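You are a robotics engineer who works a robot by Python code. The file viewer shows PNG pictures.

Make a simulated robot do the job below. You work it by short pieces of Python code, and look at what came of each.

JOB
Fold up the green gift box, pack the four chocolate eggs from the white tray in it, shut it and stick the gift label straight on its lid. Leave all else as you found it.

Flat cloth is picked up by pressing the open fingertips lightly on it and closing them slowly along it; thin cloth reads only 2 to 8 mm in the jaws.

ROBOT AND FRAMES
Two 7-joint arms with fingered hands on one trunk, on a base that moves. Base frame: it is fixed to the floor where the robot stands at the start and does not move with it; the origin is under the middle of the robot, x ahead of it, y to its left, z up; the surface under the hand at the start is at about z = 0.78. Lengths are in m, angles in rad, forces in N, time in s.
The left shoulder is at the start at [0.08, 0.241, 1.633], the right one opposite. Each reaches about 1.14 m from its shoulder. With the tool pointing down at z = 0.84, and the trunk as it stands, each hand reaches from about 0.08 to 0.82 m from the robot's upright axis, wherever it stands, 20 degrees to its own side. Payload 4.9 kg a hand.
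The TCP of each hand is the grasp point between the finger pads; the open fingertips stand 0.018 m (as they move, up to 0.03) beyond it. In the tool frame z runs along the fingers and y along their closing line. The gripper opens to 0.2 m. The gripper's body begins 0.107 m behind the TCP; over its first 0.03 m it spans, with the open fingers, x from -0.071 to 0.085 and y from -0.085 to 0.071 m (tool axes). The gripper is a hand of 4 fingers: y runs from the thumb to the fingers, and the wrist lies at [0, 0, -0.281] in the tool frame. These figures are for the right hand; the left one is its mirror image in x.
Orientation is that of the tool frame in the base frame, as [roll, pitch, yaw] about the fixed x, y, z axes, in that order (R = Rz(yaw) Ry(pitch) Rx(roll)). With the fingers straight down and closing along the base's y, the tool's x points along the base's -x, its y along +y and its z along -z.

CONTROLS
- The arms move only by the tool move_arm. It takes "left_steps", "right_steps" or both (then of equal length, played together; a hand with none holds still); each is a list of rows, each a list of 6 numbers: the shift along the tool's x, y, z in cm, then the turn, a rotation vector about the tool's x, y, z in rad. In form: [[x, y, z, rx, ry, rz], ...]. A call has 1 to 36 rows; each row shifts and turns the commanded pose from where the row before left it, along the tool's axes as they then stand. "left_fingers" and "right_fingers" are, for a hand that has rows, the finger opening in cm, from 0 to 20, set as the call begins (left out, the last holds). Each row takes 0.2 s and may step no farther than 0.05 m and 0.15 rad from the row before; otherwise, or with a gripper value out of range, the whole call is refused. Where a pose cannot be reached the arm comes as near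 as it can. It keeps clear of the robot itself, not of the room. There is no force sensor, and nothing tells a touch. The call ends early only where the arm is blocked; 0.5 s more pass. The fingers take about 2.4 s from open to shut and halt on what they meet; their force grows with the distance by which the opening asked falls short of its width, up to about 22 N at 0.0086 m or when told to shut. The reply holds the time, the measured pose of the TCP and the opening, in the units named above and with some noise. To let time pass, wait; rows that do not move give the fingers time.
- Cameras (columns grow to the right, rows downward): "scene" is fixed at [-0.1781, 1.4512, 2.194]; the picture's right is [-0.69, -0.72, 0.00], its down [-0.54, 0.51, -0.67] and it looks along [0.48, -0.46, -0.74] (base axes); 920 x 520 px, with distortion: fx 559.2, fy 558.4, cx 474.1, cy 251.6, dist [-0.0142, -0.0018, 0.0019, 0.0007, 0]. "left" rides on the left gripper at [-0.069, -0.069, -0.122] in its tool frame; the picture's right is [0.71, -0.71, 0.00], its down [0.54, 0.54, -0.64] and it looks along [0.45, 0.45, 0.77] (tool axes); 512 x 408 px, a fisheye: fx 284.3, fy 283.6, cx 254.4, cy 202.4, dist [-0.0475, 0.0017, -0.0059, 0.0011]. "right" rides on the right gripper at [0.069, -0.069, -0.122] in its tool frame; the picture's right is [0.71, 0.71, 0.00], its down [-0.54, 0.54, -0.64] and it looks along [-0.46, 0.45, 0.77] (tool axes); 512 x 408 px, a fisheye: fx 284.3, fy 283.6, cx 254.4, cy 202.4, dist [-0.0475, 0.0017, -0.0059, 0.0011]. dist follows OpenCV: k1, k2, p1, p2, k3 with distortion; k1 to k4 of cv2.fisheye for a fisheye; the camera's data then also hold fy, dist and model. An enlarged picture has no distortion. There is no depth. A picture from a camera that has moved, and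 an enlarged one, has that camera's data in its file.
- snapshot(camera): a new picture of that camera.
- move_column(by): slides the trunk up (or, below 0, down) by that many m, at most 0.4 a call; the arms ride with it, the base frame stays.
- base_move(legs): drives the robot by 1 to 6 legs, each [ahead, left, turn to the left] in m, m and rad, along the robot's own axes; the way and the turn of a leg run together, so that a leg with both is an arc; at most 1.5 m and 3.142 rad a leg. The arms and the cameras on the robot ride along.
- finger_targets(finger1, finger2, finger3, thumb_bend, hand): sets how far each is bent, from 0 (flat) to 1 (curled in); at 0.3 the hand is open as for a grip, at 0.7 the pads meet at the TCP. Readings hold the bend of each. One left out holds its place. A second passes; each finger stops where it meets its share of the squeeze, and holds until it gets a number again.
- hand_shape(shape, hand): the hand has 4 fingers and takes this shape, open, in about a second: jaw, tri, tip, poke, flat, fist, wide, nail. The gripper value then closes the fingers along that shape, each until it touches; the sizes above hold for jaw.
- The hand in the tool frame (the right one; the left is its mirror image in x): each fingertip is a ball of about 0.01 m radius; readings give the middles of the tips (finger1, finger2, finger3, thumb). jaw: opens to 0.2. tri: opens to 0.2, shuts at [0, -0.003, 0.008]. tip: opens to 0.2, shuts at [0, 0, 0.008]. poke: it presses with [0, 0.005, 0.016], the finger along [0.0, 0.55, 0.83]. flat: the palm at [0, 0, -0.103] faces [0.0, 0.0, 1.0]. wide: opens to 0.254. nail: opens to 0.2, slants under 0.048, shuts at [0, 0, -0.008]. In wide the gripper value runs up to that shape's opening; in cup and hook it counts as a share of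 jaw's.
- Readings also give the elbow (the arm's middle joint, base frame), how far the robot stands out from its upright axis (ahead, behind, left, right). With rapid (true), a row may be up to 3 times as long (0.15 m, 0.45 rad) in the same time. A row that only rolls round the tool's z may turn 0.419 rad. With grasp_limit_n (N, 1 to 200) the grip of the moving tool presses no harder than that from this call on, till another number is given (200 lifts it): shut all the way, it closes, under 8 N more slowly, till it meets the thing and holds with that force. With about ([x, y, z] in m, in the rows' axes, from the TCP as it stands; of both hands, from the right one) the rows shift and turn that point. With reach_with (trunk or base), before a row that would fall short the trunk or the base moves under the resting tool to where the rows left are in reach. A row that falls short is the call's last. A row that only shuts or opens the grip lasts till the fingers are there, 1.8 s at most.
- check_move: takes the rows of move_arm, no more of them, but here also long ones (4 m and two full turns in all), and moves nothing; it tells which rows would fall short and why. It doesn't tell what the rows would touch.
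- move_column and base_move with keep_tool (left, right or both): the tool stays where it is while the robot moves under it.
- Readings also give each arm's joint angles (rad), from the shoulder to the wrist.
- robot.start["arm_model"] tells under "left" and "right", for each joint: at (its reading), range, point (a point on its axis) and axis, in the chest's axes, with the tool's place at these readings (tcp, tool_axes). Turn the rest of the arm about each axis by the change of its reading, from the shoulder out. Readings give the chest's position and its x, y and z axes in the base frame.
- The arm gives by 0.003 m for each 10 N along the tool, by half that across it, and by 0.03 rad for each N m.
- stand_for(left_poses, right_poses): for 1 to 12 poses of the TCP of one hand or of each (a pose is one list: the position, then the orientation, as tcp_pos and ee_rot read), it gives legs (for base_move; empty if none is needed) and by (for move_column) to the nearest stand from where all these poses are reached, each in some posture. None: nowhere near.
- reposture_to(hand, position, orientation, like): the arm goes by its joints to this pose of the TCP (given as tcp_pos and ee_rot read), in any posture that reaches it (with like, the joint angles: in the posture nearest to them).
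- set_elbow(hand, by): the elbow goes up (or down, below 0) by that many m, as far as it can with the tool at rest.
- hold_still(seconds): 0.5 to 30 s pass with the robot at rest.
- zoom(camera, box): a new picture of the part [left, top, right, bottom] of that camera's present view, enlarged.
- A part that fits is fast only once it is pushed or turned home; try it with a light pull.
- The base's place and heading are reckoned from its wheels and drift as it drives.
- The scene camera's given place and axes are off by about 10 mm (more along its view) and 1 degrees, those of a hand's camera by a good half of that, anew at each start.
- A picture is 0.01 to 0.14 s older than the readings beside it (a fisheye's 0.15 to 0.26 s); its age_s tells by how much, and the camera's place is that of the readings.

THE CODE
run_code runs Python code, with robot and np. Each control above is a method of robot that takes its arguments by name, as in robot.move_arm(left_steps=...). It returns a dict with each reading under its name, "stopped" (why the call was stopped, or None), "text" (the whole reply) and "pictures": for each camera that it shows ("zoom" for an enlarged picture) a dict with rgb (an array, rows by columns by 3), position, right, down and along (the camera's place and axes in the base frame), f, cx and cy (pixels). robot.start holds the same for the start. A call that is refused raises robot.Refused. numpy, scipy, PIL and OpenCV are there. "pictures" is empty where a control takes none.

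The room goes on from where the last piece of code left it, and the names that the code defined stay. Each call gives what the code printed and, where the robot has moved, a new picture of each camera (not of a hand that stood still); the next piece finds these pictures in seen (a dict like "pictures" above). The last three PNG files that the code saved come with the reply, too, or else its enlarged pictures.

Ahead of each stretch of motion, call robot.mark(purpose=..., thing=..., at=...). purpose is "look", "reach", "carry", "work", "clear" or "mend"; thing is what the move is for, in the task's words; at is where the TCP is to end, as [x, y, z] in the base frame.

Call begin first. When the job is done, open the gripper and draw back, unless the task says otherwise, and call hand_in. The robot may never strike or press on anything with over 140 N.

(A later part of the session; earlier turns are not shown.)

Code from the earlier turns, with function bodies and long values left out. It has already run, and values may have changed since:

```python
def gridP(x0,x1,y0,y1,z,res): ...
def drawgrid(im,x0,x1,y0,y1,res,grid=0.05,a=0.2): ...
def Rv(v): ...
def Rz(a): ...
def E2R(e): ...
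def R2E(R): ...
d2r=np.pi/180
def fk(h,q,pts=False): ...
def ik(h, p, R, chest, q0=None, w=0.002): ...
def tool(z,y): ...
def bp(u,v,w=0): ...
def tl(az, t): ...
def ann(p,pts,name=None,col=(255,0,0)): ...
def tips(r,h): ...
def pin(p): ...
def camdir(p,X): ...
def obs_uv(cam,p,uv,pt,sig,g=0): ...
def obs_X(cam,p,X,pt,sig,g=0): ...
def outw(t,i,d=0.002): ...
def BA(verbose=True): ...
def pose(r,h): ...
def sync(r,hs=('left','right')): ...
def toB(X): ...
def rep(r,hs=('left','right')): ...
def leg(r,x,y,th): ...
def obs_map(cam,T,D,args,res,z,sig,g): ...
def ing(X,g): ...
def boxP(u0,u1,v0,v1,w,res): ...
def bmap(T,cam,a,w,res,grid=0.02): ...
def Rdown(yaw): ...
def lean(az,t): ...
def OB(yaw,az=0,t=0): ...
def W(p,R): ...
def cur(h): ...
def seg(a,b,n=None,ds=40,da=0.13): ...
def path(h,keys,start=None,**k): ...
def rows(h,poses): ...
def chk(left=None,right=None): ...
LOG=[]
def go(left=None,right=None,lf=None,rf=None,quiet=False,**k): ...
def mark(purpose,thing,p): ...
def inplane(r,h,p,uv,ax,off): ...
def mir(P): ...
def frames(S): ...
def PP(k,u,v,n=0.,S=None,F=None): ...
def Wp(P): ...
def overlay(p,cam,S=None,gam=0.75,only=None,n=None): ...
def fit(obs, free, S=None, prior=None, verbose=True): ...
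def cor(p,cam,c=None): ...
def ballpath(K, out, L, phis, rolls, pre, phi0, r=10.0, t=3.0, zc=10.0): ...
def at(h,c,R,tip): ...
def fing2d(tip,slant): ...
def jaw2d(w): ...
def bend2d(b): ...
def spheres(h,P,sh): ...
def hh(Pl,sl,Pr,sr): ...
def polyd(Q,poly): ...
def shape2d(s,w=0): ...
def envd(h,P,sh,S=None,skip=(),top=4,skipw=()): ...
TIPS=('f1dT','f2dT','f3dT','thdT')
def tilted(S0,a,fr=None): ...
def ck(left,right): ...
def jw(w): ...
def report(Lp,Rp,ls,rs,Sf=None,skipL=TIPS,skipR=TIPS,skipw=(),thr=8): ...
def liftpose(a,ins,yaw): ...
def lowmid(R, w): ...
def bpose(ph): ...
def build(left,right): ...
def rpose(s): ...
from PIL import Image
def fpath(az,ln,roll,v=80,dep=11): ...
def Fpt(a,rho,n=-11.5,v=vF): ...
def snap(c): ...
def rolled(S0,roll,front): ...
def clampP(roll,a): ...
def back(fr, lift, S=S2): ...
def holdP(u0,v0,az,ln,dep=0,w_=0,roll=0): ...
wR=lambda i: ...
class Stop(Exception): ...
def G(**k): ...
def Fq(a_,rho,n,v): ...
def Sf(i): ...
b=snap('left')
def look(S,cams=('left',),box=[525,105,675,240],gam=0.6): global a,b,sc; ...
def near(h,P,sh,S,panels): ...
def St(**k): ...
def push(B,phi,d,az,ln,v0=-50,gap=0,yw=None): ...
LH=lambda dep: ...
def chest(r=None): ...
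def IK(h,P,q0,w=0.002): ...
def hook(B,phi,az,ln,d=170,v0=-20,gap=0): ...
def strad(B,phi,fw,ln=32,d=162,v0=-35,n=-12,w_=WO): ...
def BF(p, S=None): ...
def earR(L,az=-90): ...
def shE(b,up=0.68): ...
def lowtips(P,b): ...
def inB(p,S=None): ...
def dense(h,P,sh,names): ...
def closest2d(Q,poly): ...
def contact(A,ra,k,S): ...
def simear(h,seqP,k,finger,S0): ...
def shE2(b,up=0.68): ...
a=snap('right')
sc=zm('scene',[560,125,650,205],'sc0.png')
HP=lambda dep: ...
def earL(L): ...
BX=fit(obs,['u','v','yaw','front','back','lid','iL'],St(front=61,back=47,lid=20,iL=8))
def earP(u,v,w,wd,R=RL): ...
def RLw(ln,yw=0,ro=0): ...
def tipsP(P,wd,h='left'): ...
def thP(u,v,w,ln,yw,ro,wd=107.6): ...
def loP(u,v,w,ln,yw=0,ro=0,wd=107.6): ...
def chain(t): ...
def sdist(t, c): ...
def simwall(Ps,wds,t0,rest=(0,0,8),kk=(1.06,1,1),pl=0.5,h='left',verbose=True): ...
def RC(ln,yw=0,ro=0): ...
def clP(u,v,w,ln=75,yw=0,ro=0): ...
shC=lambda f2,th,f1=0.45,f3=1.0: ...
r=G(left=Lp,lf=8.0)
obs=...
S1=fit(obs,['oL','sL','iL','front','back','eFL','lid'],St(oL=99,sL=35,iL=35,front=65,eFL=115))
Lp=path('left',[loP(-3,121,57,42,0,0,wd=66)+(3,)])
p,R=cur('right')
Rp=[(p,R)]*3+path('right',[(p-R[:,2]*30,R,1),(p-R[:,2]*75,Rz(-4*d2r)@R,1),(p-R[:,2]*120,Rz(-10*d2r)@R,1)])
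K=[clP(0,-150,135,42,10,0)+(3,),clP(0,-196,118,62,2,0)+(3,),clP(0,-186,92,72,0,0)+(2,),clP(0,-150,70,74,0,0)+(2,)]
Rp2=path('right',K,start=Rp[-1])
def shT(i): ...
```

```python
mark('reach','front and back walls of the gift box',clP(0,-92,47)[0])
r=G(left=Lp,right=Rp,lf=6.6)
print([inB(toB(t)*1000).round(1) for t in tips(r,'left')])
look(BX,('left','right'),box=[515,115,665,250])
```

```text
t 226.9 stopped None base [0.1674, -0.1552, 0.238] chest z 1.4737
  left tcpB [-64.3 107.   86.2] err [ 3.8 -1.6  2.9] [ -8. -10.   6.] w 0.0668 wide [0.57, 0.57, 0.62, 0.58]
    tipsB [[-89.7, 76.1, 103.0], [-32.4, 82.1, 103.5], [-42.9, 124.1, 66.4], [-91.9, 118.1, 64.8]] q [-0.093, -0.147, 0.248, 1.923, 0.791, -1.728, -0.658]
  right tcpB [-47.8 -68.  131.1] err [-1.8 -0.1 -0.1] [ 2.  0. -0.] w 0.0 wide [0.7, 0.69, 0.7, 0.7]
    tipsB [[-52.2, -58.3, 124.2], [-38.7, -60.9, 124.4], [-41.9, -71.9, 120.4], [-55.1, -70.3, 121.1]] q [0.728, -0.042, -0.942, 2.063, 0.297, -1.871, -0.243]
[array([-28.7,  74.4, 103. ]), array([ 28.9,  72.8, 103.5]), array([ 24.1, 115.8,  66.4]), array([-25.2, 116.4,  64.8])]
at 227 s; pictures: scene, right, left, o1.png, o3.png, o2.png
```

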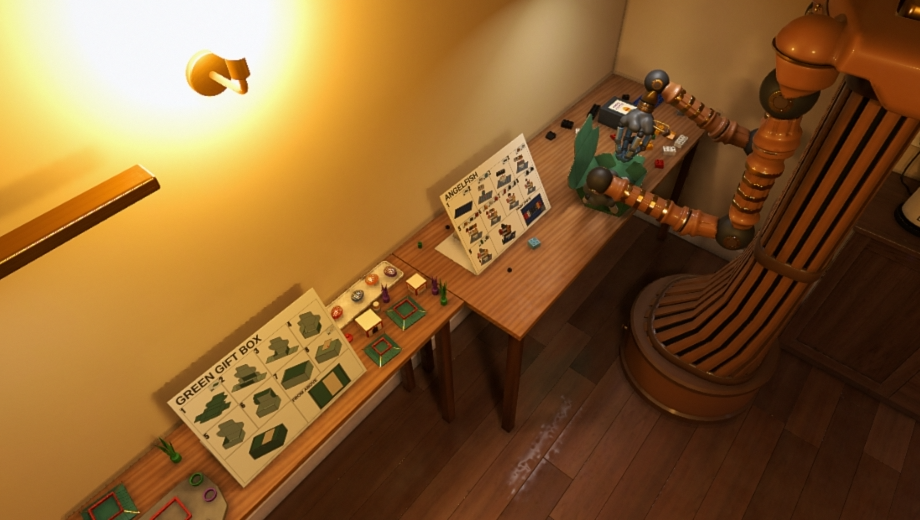

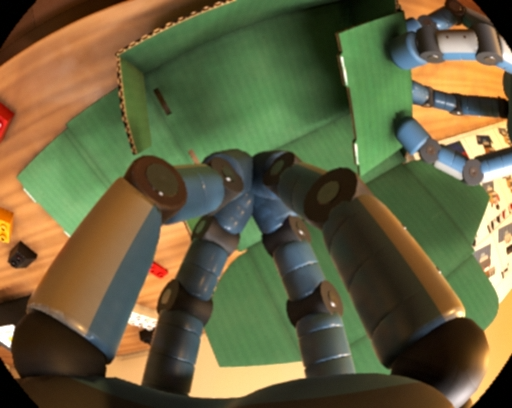

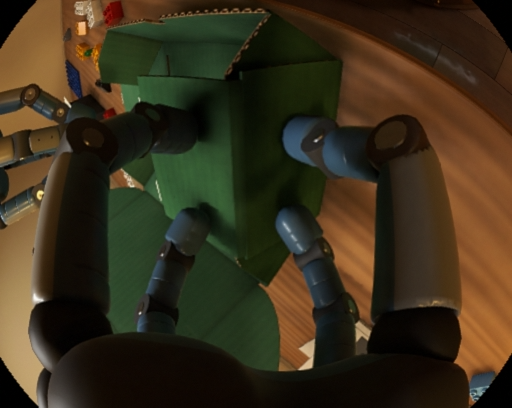

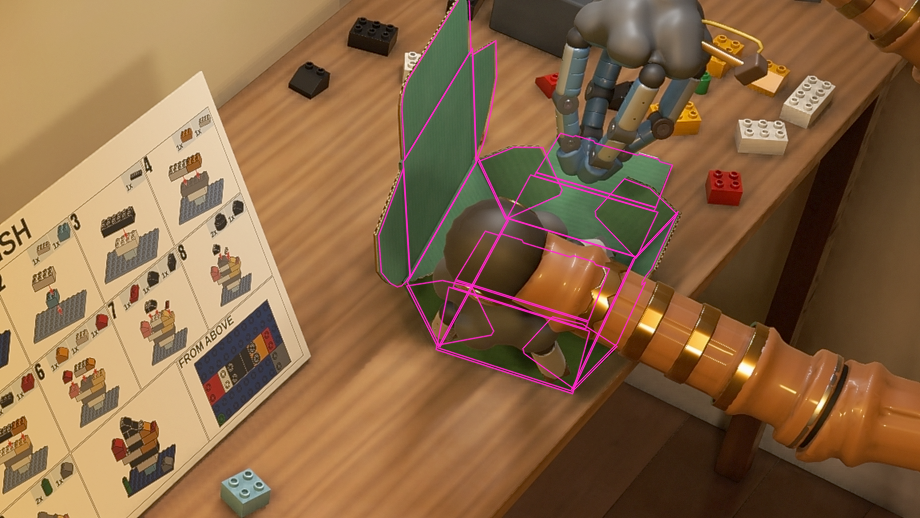

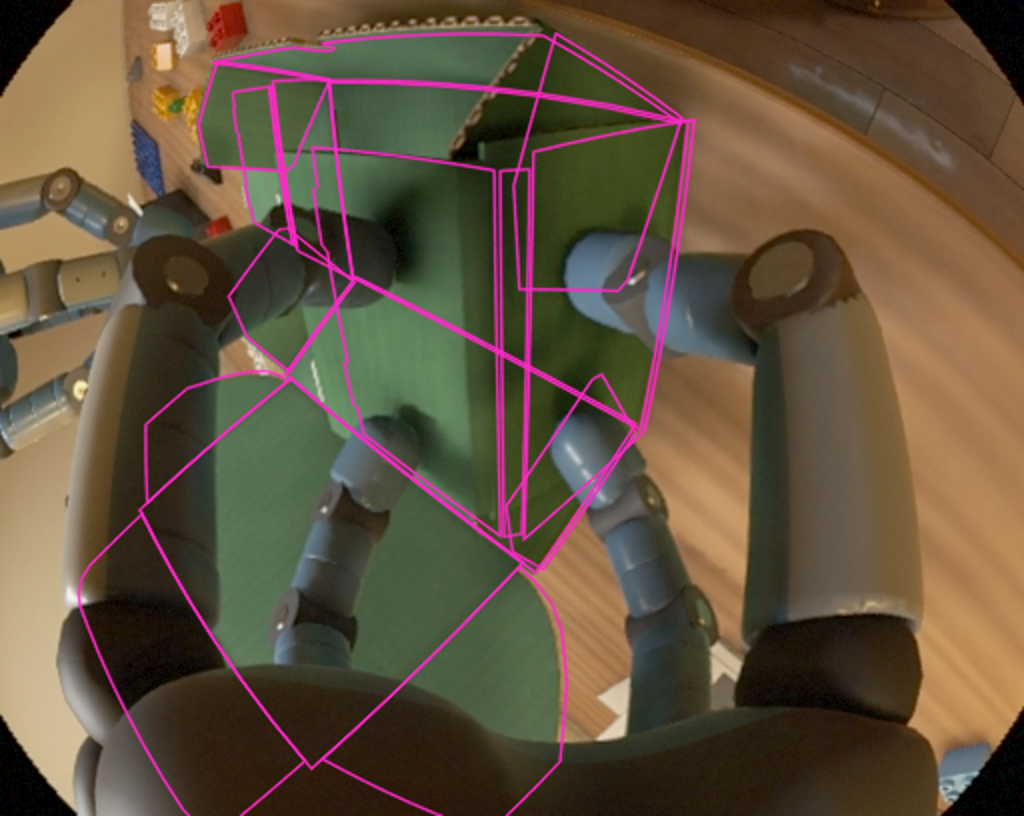

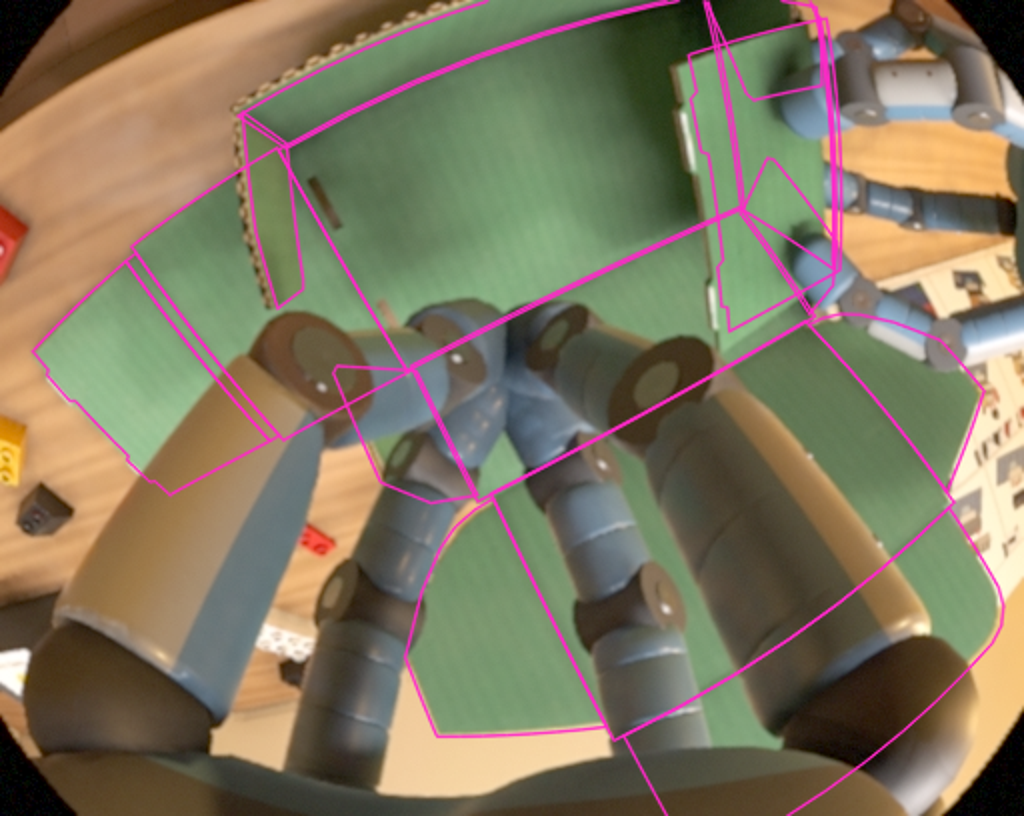

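```python
def crop(p,box,name,s=4,gam=0.55,S=None,cam=None):
    im=overlay(p,cam,S,gam=gam) if S else (255*(p['rgb']/255.)**gam).astype(np.uint8)
    Image.fromarray(im[box[1]:box[3],box[0]:box[2]]).resize(((box[2]-box[0])*s,(box[3]-box[1])*s),Image.BICUBIC).save(name)
crop(b,[120,0,370,300],'x.png',3)
crop(a,[300,0,500,200],'y.png',5)
obs=[('left',b,(480/2,143/2),'oL',(-67.5,186.5,-1.5)),('left',b,(458/2,163/2),'iL',(-63.5,193,-1.5)),('left',b,(278/2,150/2),'iL',(-60.5,269,-1.5)),('left',b,(331/2,435/2),'iL',(60.5,269,-1.5)),
('right',a,(676/2,66/2),'iL',(-60.5,269,-1.5)),('right',a,(720/2,347/2),'iL',(60.5,269,-1.5)),('left',b,(540/2,24/2),'front',(-143.5,105,0)),('left',b,(465/2,125/2),'eFL',(-139.5,142,0)),('right',a,(234/2,106/2),'front',(-143.5,-105,0))]
S1=fit(obs,['oL','sL','iL','front','eFL'],St(oL=102,sL=35,iL=35,front=65,eFL=125))
```

```text
{'oL': 103.1, 'sL': -24.7, 'iL': 92.8, 'front': 66.3, 'eFL': 126.0} res [1.4 0.9 1.  2.2 0.7 1.7 1.8 3.4 0.6]
at 227 s; pictures: x.png, y.png
```

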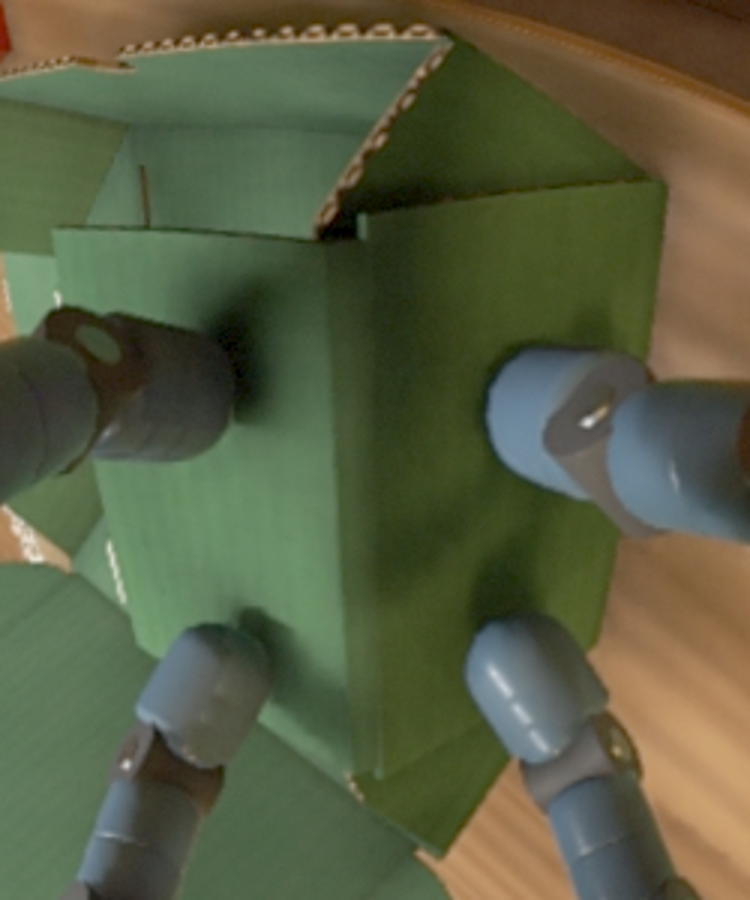

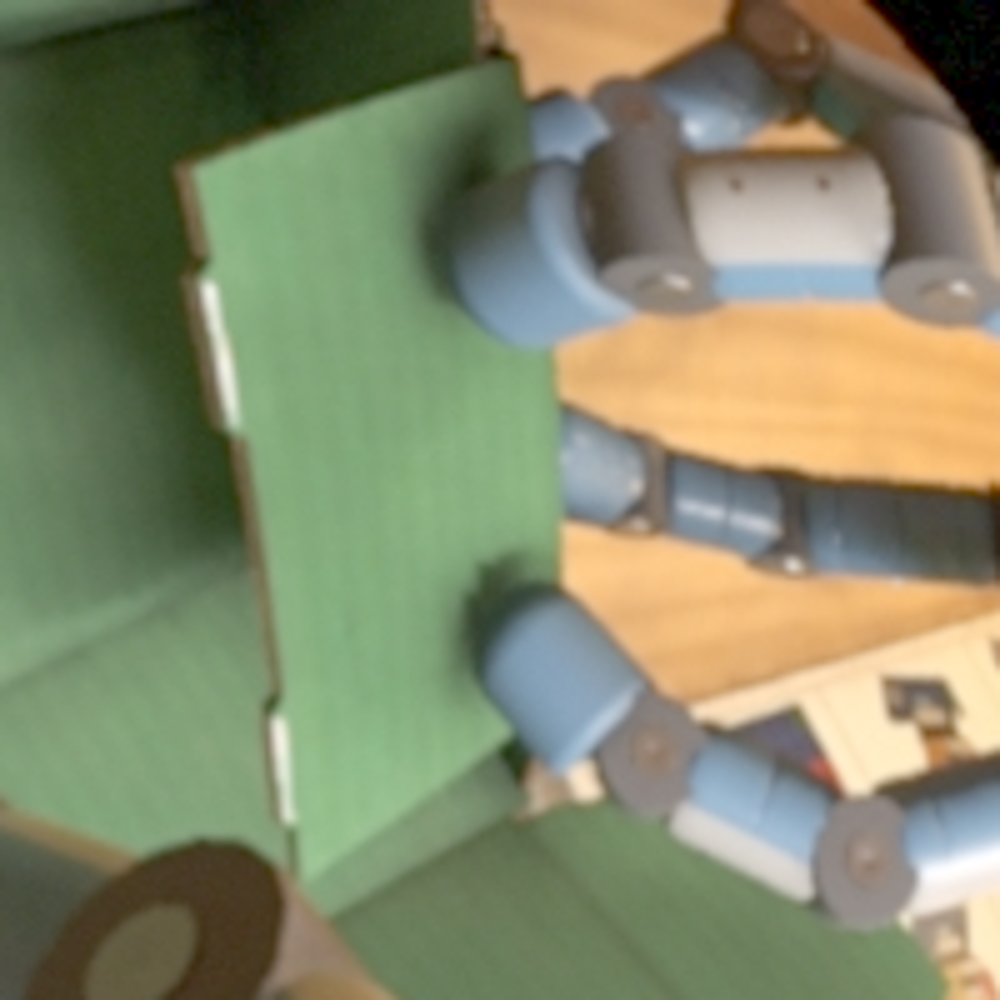

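```python
BX.update(front=66,back=56,lid=22,oL=103,sL=-5,iL=73,eFL=126,eBL=120)
r=robot.finger_targets(finger1=0.45,finger2=0.17,finger3=1.0,thumb_bend=0.25,hand='right'); rep(r,('right',))
r=G(right=Rp2)
print([inB(toB(t)*1000).round(1) for t in tips(r,'right')])
look(BX,('right',),box=[535,95,685,230])
```

```text
t 228.2 stopped None base [0.1674, -0.1553, 0.238] chest z 1.4736
  right tcpB [-48.2 -68.1 131. ] err [-2.2 -0.1 -0.2] [2. 0. 2.] w 0.0625 fingers [0.62, 0.54, 0.82, 0.58]
    tipsB [[-62.5, -41.7, 126.5], [-11.9, -41.4, 123.6], [-58.7, -57.4, 146.5], [-106.6, -96.7, 95.6]] q [0.728, -0.042, -0.942, 2.063, 0.297, -1.873, -0.243]
t 231.3 stopped None base [0.1674, -0.1553, 0.238] chest z 1.4743
  right tcpB [ -29.6 -154.1   72.7] err [-0.1 -0.2 -0.6] [ 3. -3. -2.] w 0.1292 fingers [0.45, 0.18, 0.97, 0.26]
    tipsB [[-33.9, -126.4, 139.5], [97.7, -138.3, 73.2], [-24.7, -194.5, 112.4], [-154.1, -168.5, 71.3]] q [0.89, 0.176, -0.695, 1.265, 1.339, -1.854, -0.272]
[array([  -0.7, -133.7,  139.5]), array([ 128.1, -163.2,   73.2]), array([  -0.7, -202.5,  112.4]), array([-125.5, -159.3,   71.3])]
at 231 s; pictures: scene, right, sc.png, o1.png, o2.png
```

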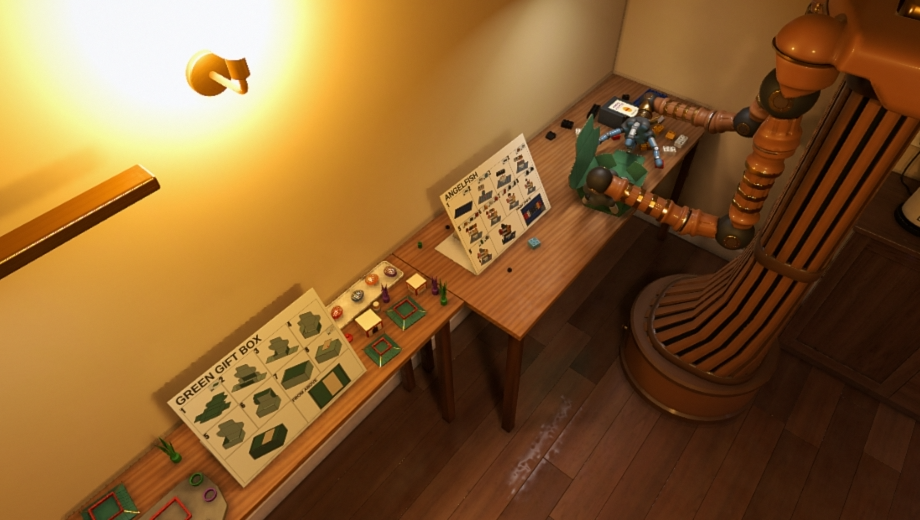

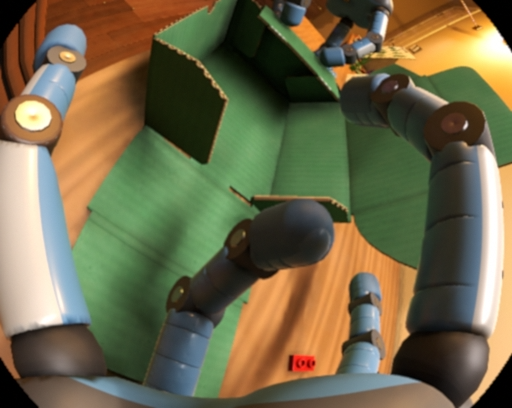

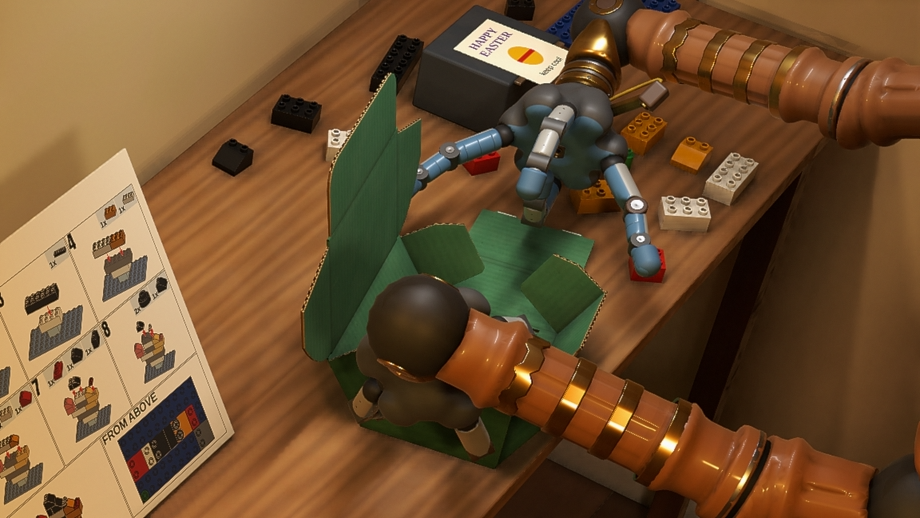

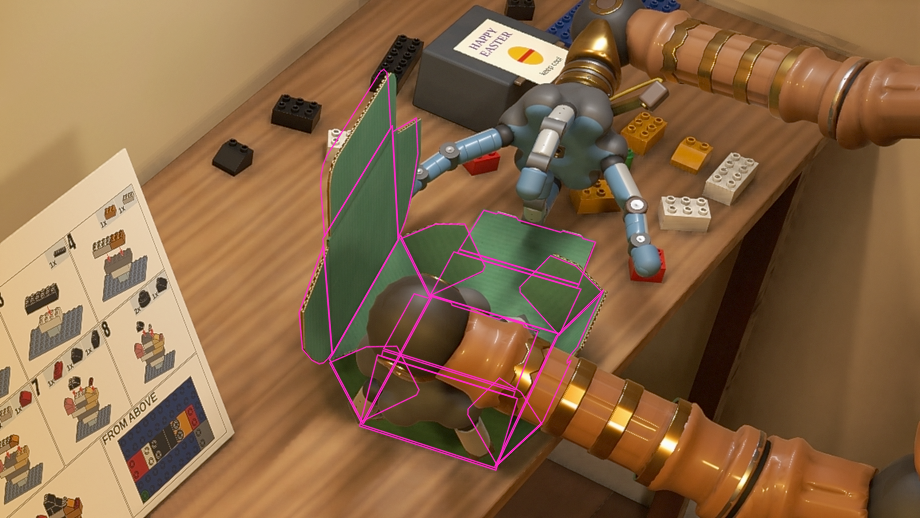

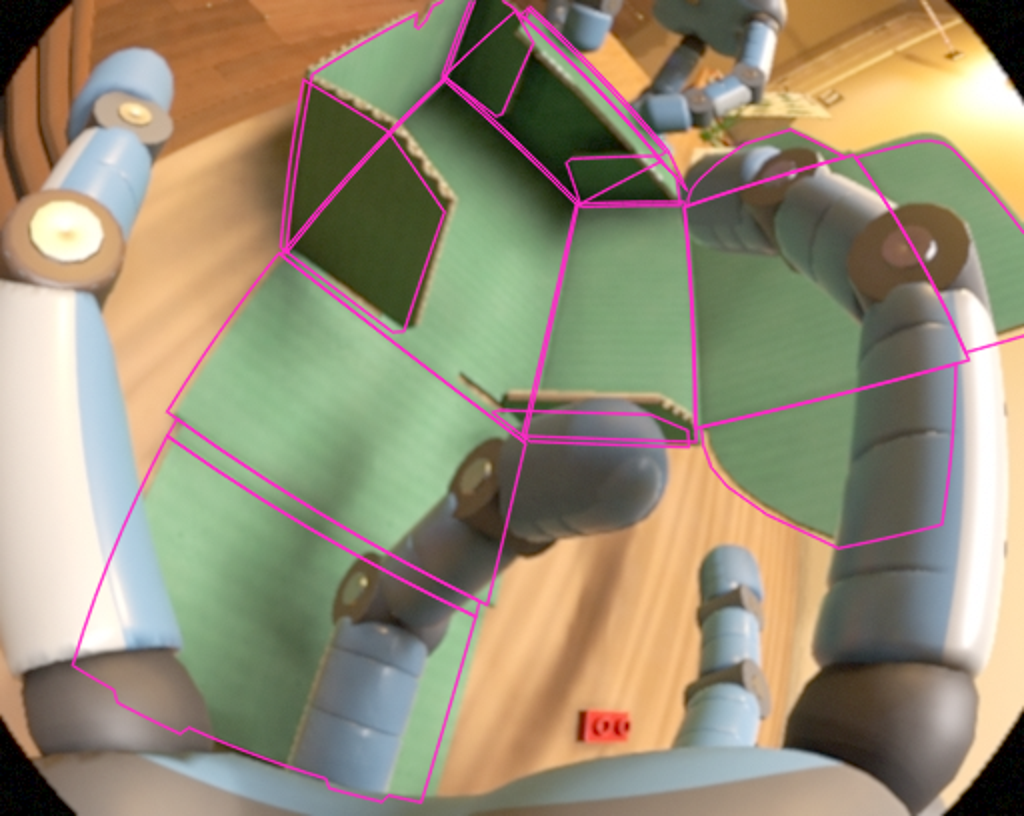

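```python
print(np.array(r['right_fingertips'])*1000, r['right_bend'], r['right_grip_width'])
for x in LOG:
    for h in ('left','right'):
        if x.get(h+'_shape')=='fingers': print(x['t'],h,x[h+'_bend'],(np.array(x[h+'_fingertips'])*1000).round(0).tolist())
print(r['text'][-1500:])
```

```text
[[  71.9   -0.4    8.7]
 [  -0.2  128.2   -1.1]
 [  27.1   -0.4  -50. ]
 [  -0.3 -125.4    2.4]] [0.45, 0.18, 0.97, 0.26] 0.1292
14.8 right [0.48, 0.67, 0.0, 0.57] [[60.0, -1.0, 17.0], [0.0, 30.0, -8.0], [-146.0, -1.0, -13.0], [-1.0, -29.0, -7.0]]
19.1 right [1.0, 0.67, 0.0, 0.55] [[-26.0, -0.0, -56.0], [0.0, 30.0, -8.0], [-146.0, -1.0, -13.0], [-0.0, -31.0, -8.0]]
19.7 right [1.0, 0.67, 0.0, 0.56] [[-27.0, -0.0, -57.0], [0.0, 30.0, -8.0], [-146.0, -1.0, -13.0], [1.0, -29.0, -9.0]]
21.1 right [1.0, 0.67, 0.0, 0.54] [[-27.0, -0.0, -57.0], [0.0, 30.0, -8.0], [-146.0, -1.0, -13.0], [-0.0, -32.0, -9.0]]
22.9 right [1.0, 0.67, 0.0, 0.55] [[-27.0, -0.0, -57.0], [0.0, 30.0, -8.0], [-146.0, -1.0, -13.0], [0.0, -30.0, -7.0]]
26.9 right [1.0, 0.67, 0.0, 0.56] [[-27.0, -0.0, -57.0], [0.0, 30.0, -8.0], [-146.0, -1.0, -13.0], [0.0, -30.0, -7.0]]
113.3 right [0.75, 0.75, 0.49, 0.77] [[36.0, -0.0, -38.0], [0.0, 34.0, -38.0], [-64.0, 0.0, -5.0], [-1.0, -8.0, 12.0]]
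116.0 right [0.75, 0.75, 0.42, 0.77] [[36.0, -0.0, -38.0], [0.0, 34.0, -38.0], [-81.0, 1.0, 1.0], [-0.0, -10.0, 12.0]]
118.6 right [0.75, 0.75, 0.42, 0.77] [[36.0, -0.0, -38.0], [0.0, 34.0, -38.0], [-80.0, 0.0, 3.0], [-0.0, -9.0, 13.0]]
120.3 right [0.75, 0.75, 0.36, 0.77] [[36.0, -0.0, -38.0], [0.0, 34.0, -38.0], [-96.0, 4.0, 1.0], [-0.0, -7.0, 11.0]]
124.7 right [0.75, 0.75, 0.3, 0.78] [[36.0, -0.0, -38.0], [0.0, 34.0, -38.0], [-110.0, -0.0, 8.0], [0.0, -4.0, 10.0]]
183.4 right [0.68, 0.68, 0.0, 0.13] [[15.0, 0.0, 8.0], [0.0, 15.0, 9.0], [-140.0, -0.0, -11.0], [0.0, -150.0, -18.0]]
185.4 right [0.68, 0.68, 0.0, 0.13] [[15.0, 0.0, 8.0], [0.0, 15.0, 9.0], [-140.0, -0.0, -11.0], [-0.0, -150.0, -17.0]]
188.6 right [0.68, 0.68, 0.36, 0.34] [[15.0, 0.0, 8.0], [0.0, 15.0, 9.0], [-94.0, -1.0, 12.0], [0.0, -103.0, 10.0]]
189.8 right [0.68, 0.68, 0.37, 0.34] [[15.0, 0.0, 8.0], [0.0, 15.0, 9.0], [-91.0, -1.0, 12.0], [-0.0, -99.0, 11.0]]
191.8 right [0.68, 0.68, 0.42, 0.5] [[15.0, 0.0, 8.0], [0.0, 15.0, 9.0], [-79.0, 1.0, 14.0], [0.0, -62.0, 10.0]]
196.0 right [0.61, 0.61, 0.47, 0.49] [[33.0, 0.0, 8.0], [-0.0, 33.0, 8.0], [-65.0, -1.0, 13.0], [0.0, -62.0, 8.0]]
197.9 right [0.6, 0.6, 0.5, 0.51] [[34.0, -1.0, 8.0], [0.0, 35.0, 8.0], [-59.0, -2.0, 10.0], [-0.0, -56.0, 8.0]]
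200.0 right [0.6, 0.6, 0.5, 0.5] [[34.0, -1.0, 8.0], [0.0, 35.0, 8.0], [-58.0, -1.0, 12.0], [-0.0, -60.0, 8.0]]
231.3 right [0.45, 0.18, 0.97, 0.26] [[72.0, -0.0, 9.0], [-0.0, 128.0, -1.0], [27.0, -0.0, -50.0], [-0.0, -125.0, 2.0]]
t: 231.3
left_tcp_pos: [0.6159, 0.0848, 0.8651]
left_ee_rot: [2.565, 0.499, 1.005]
left_grip_width: 0.0665
left_shape: wide
left_bend: [0.57, 0.57, 0.57, 0.57]
left_fingertips: [[-0.043, -0.0005, 0.0082], [0.0013, 0.0433, 0.0077], [0.0431, 0.0003, 0.0077], [0.0006, -0.0434, 0.0077]]
left_joint angles: [-0.091, -0.145, 0.25, 1.922, 0.791, -1.73, -0.653]
left_elbow: [0.1625, 0.1061, 1.0269]
right_tcp_pos: [0.7091, -0.1612, 0.8517]
right_ee_rot: [3.129, -1.294, 1.945]
right_grip_width: 0.1292
right_shape: fingers
right_bend: [0.45, 0.18, 0.97, 0.26]
right_fingertips: [[0.0719, -0.0004, 0.0087], [-0.0002, 0.1282, -0.0011], [0.0271, -0.0004, -0.05], [-0.0003, -0.1254, 0.0024]]
right_joint angles: [0.89, 0.176, -0.695, 1.265, 1.339, -1.854, -0.272]
right_elbow: [0.4023, -0.4148, 1.0382]
right joints allow a turn about the tool's z of: [3.142, -2.618]
trunk travel left (down, up): [-0.492, 0.348]
robot x, y, heading: [0.1674, -0.1553, 0.238]
stands out: [0.665, 0.3, 0.377, 0.46]
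chest position: [0.1693, -0.1527, 1.4743]
chest axes: [[0.9725, 0.2329, -0.0022], [-0.2329, 0.9725, 0.0005], [0.0022, 0.0, 1.0]]
at 231 s; pictures: none, as the robot has not moved
```

```python
Rp=path('right',[clP(0,-118,53,75)+(2,),clP(0,-88,48,75)+(2,)])
shO=[bend2d(0.45),bend2d(0.15),bend2d(0.97),bend2d(0.17)]
report(None,Rp,jw(66),shO,BX,skipR=(),thr=8,skipw=('oL','iL','sL','eFL','eBL'))
p,R=cur('left'); Lp=path('left',[(p+Rz(BX['yaw']*d2r)@np.array([0,3,5]),R,4)])
print(ck(Lp,Rp))
```

```text
0 [('R', 6.1, 'palm', 'BRICK')]
1 [('R', 4.8, 'palm', 'BRICK')]
3 [('R', 5.0, 'f2m', 'dR'), ('R', 5.8, 'f2d', 'back'), ('R', 6.3, 'f2d', 'eBR')]
rows 4
every row is in reach
at 231 s; pictures: scene
```

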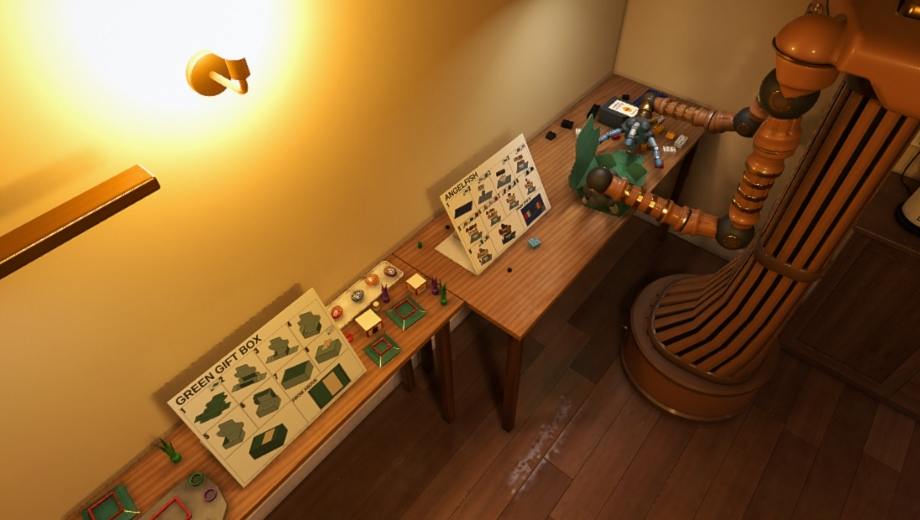

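```python
Rp=path('right',[clP(0,-116,57,75)+(2,),clP(0,-88,48,75)+(2,)])
r=G(left=Lp,right=Rp)
mark('work','front and back walls of the gift box',clP(0,-88,48)[0])
r=robot.finger_targets(finger2=0.425,thumb_bend=0.435,hand='right'); rep(r,('right',))
r=robot.hold_still(seconds=0.8); rep(r)
print([inB(toB(t)*1000).round(1) for t in tips(r,'right')])
S=St(front=88,back=88,lid=15,oL=92,sL=20,iL=65,eFL=92,eBL=92)
look(S,('left','right'),box=[525,105,675,240])
```

```text
t 232.6 stopped None base [0.1673, -0.1552, 0.238] chest z 1.4744
  left tcpB [-66.9 110.4  88.4] err [ 1.6 -1.2  0.1] [-6. -1.  1.] w 0.0655 wide [0.58, 0.58, 0.57, 0.57]
    tipsB [[-92.2, 79.8, 102.0], [-34.2, 87.1, 101.9], [-38.8, 131.6, 62.3], [-99.3, 123.9, 61.7]] q [-0.089, -0.143, 0.253, 1.929, 0.791, -1.745, -0.653]
  right tcpB [-36.4 -93.5  50.3] err [ 1.5 -1.  -0.8] [ 2. -3.  1.] w 0.1292 fingers [0.45, 0.17, 1.0, 0.26]
    tipsB [[-40.6, -67.0, 117.6], [92.0, -77.5, 51.1], [-30.0, -141.1, 90.2], [-160.9, -108.2, 49.0]] q [0.813, 0.138, -0.714, 1.241, 1.347, -1.751, -0.293]
t 233.9 stopped None base [0.1673, -0.1553, 0.238] chest z 1.4744
  right tcpB [-36.3 -92.4  51.9] err [1.5 0.1 0.8] [ 2. -2.  2.] w 0.0987 fingers [0.45, 0.35, 1.0, 0.43]
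    tipsB [[-40.5, -65.8, 119.2], [59.0, -69.2, 50.0], [-29.9, -140.0, 91.8], [-125.0, -94.6, 48.8]] q [0.815, 0.136, -0.714, 1.244, 1.347, -1.754, -0.29]
t 234.8 stopped None base [0.1674, -0.1552, 0.238] chest z 1.4743
  left tcpB [-67.  111.   87.1] err [ 1.6 -0.5 -1.2] [-4.  0.  1.] w 0.066 wide [0.56, 0.57, 0.57, 0.57]
    tipsB [[-94.0, 78.3, 101.5], [-33.2, 87.6, 102.2], [-38.9, 132.2, 61.0], [-99.4, 124.6, 60.5]] q [-0.091, -0.143, 0.253, 1.929, 0.787, -1.744, -0.656]
  right tcpB [-37.3 -93.4  51.1] err [ 0.6 -0.9 -0. ] [ 4. -4. -0.] w 0.0902 fingers [0.45, 0.36, 1.0, 0.43]
    tipsB [[-41.5, -66.9, 118.4], [53.6, -70.3, 48.7], [-31.0, -141.1, 90.9], [-113.9, -99.0, 49.6]] q [0.815, 0.133, -0.714, 1.246, 1.346, -1.751, -0.293]
[array([ -0.2, -73.7, 118.4]), array([ 93.6, -89.9,  48.7]), array([   0.3, -148.6,   90.9]), array([-76.2, -95.8,  49.6])]
at 235 s; pictures: scene, right, left, o1.png, o3.png, o2.png
```

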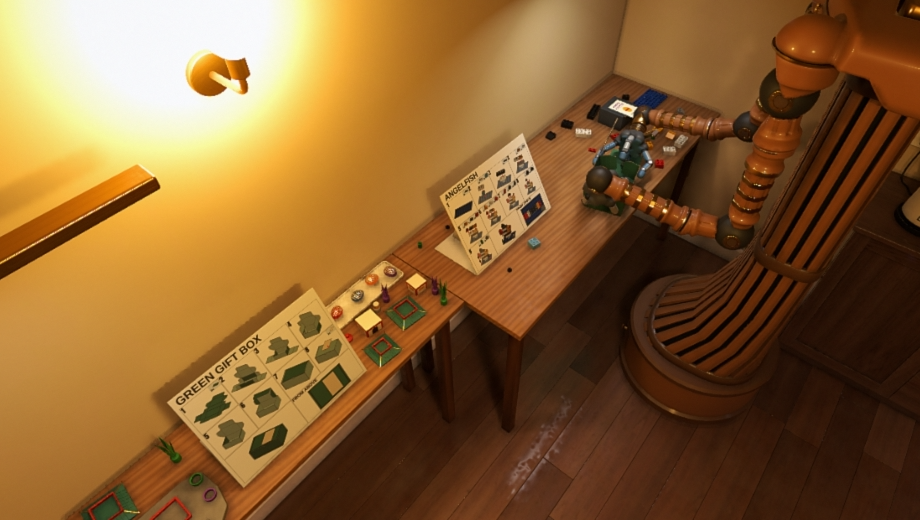

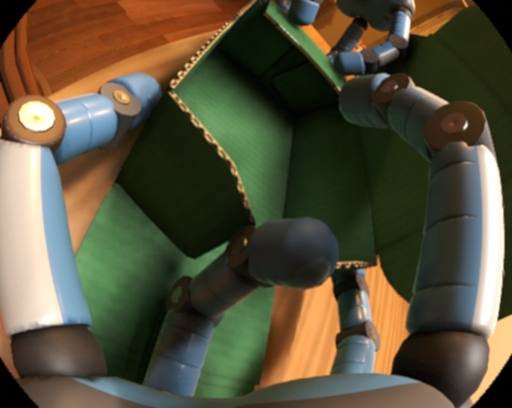

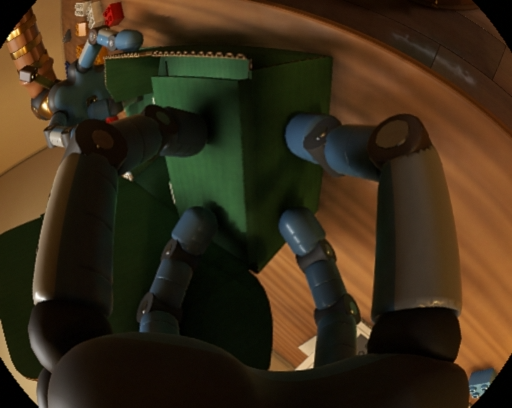

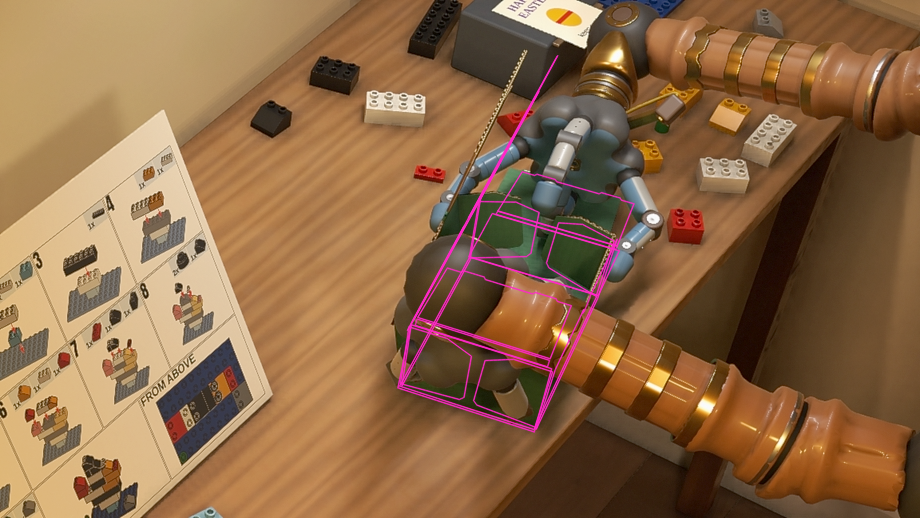

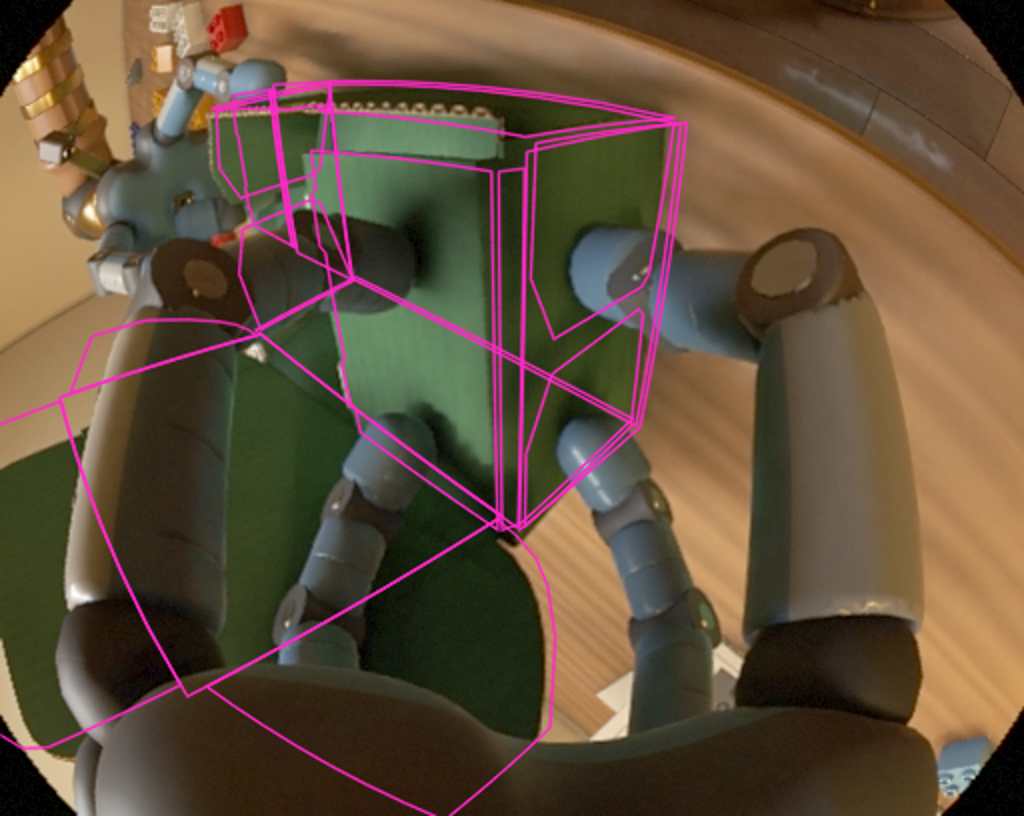

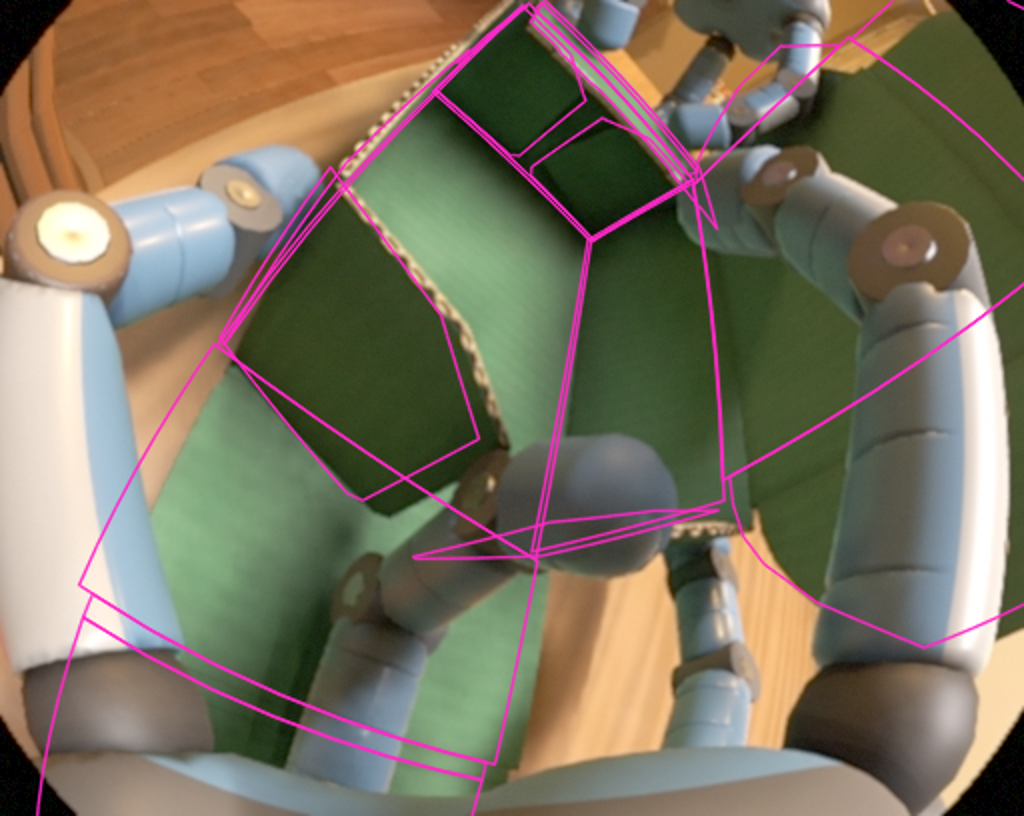

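```python
crop(b,[130,30,370,290],'x.png',4,gam=0.5)
obs=[('right',a,(232/2,363/2),'base',(-67.5,-108,0)),('right',a,(342/2,180/2),'front',(-143.5,-105,0)),('right',a,(752/2,530/2),'back',(144.5,-105,0)),('right',a,(390/2,516/2),'eFR',(-74,-167,0)),('right',a,(508/2,446/2),'eFR',(-126,-167,0)),
('left',b,(665/2,113/2),'oL',(-67.5,108,-1.5)),('left',b,(503/2,115/2),'front',(-143.5,105,0)),('left',b,(482/2,157/2),'iL',(-63.5,193,-1.5)),('left',b,(304/2,155/2),'iL',(-60.5,269,-1.5)),('left',b,(512/2,545/2),'back',(144.5,105,0)),
('scene',sc,(614,238),'front',(-143.5,-105,0)),('scene',sc,(526,50),'tuck',(345,-83,0))]
S1=fit(obs,['u','v','yaw','w','roll','oL','iL','front','back','eFR','lid'],St(front=88,back=80,lid=15,oL=92,sL=20,iL=65,eFL=92,eBL=92))
look(S1,('left','right'),box=[525,105,675,240])
crop(b,[130,30,370,290],'x.png',4,gam=0.5)
```

```text
{'u': -48.3, 'v': 4.9, 'yaw': 10.2, 'w': 0.7, 'roll': 0.3, 'oL': 89.9, 'iL': 66.6, 'front': 84.4, 'back': 76.8, 'eFR': 70.6, 'lid': 24.7} res [3.2 0.9 1.  1.  1.1 2.5 0.6 1.4 0.  3.6 3.2 3. ]
at 235 s; pictures: o3.png, o2.png, x.png
```

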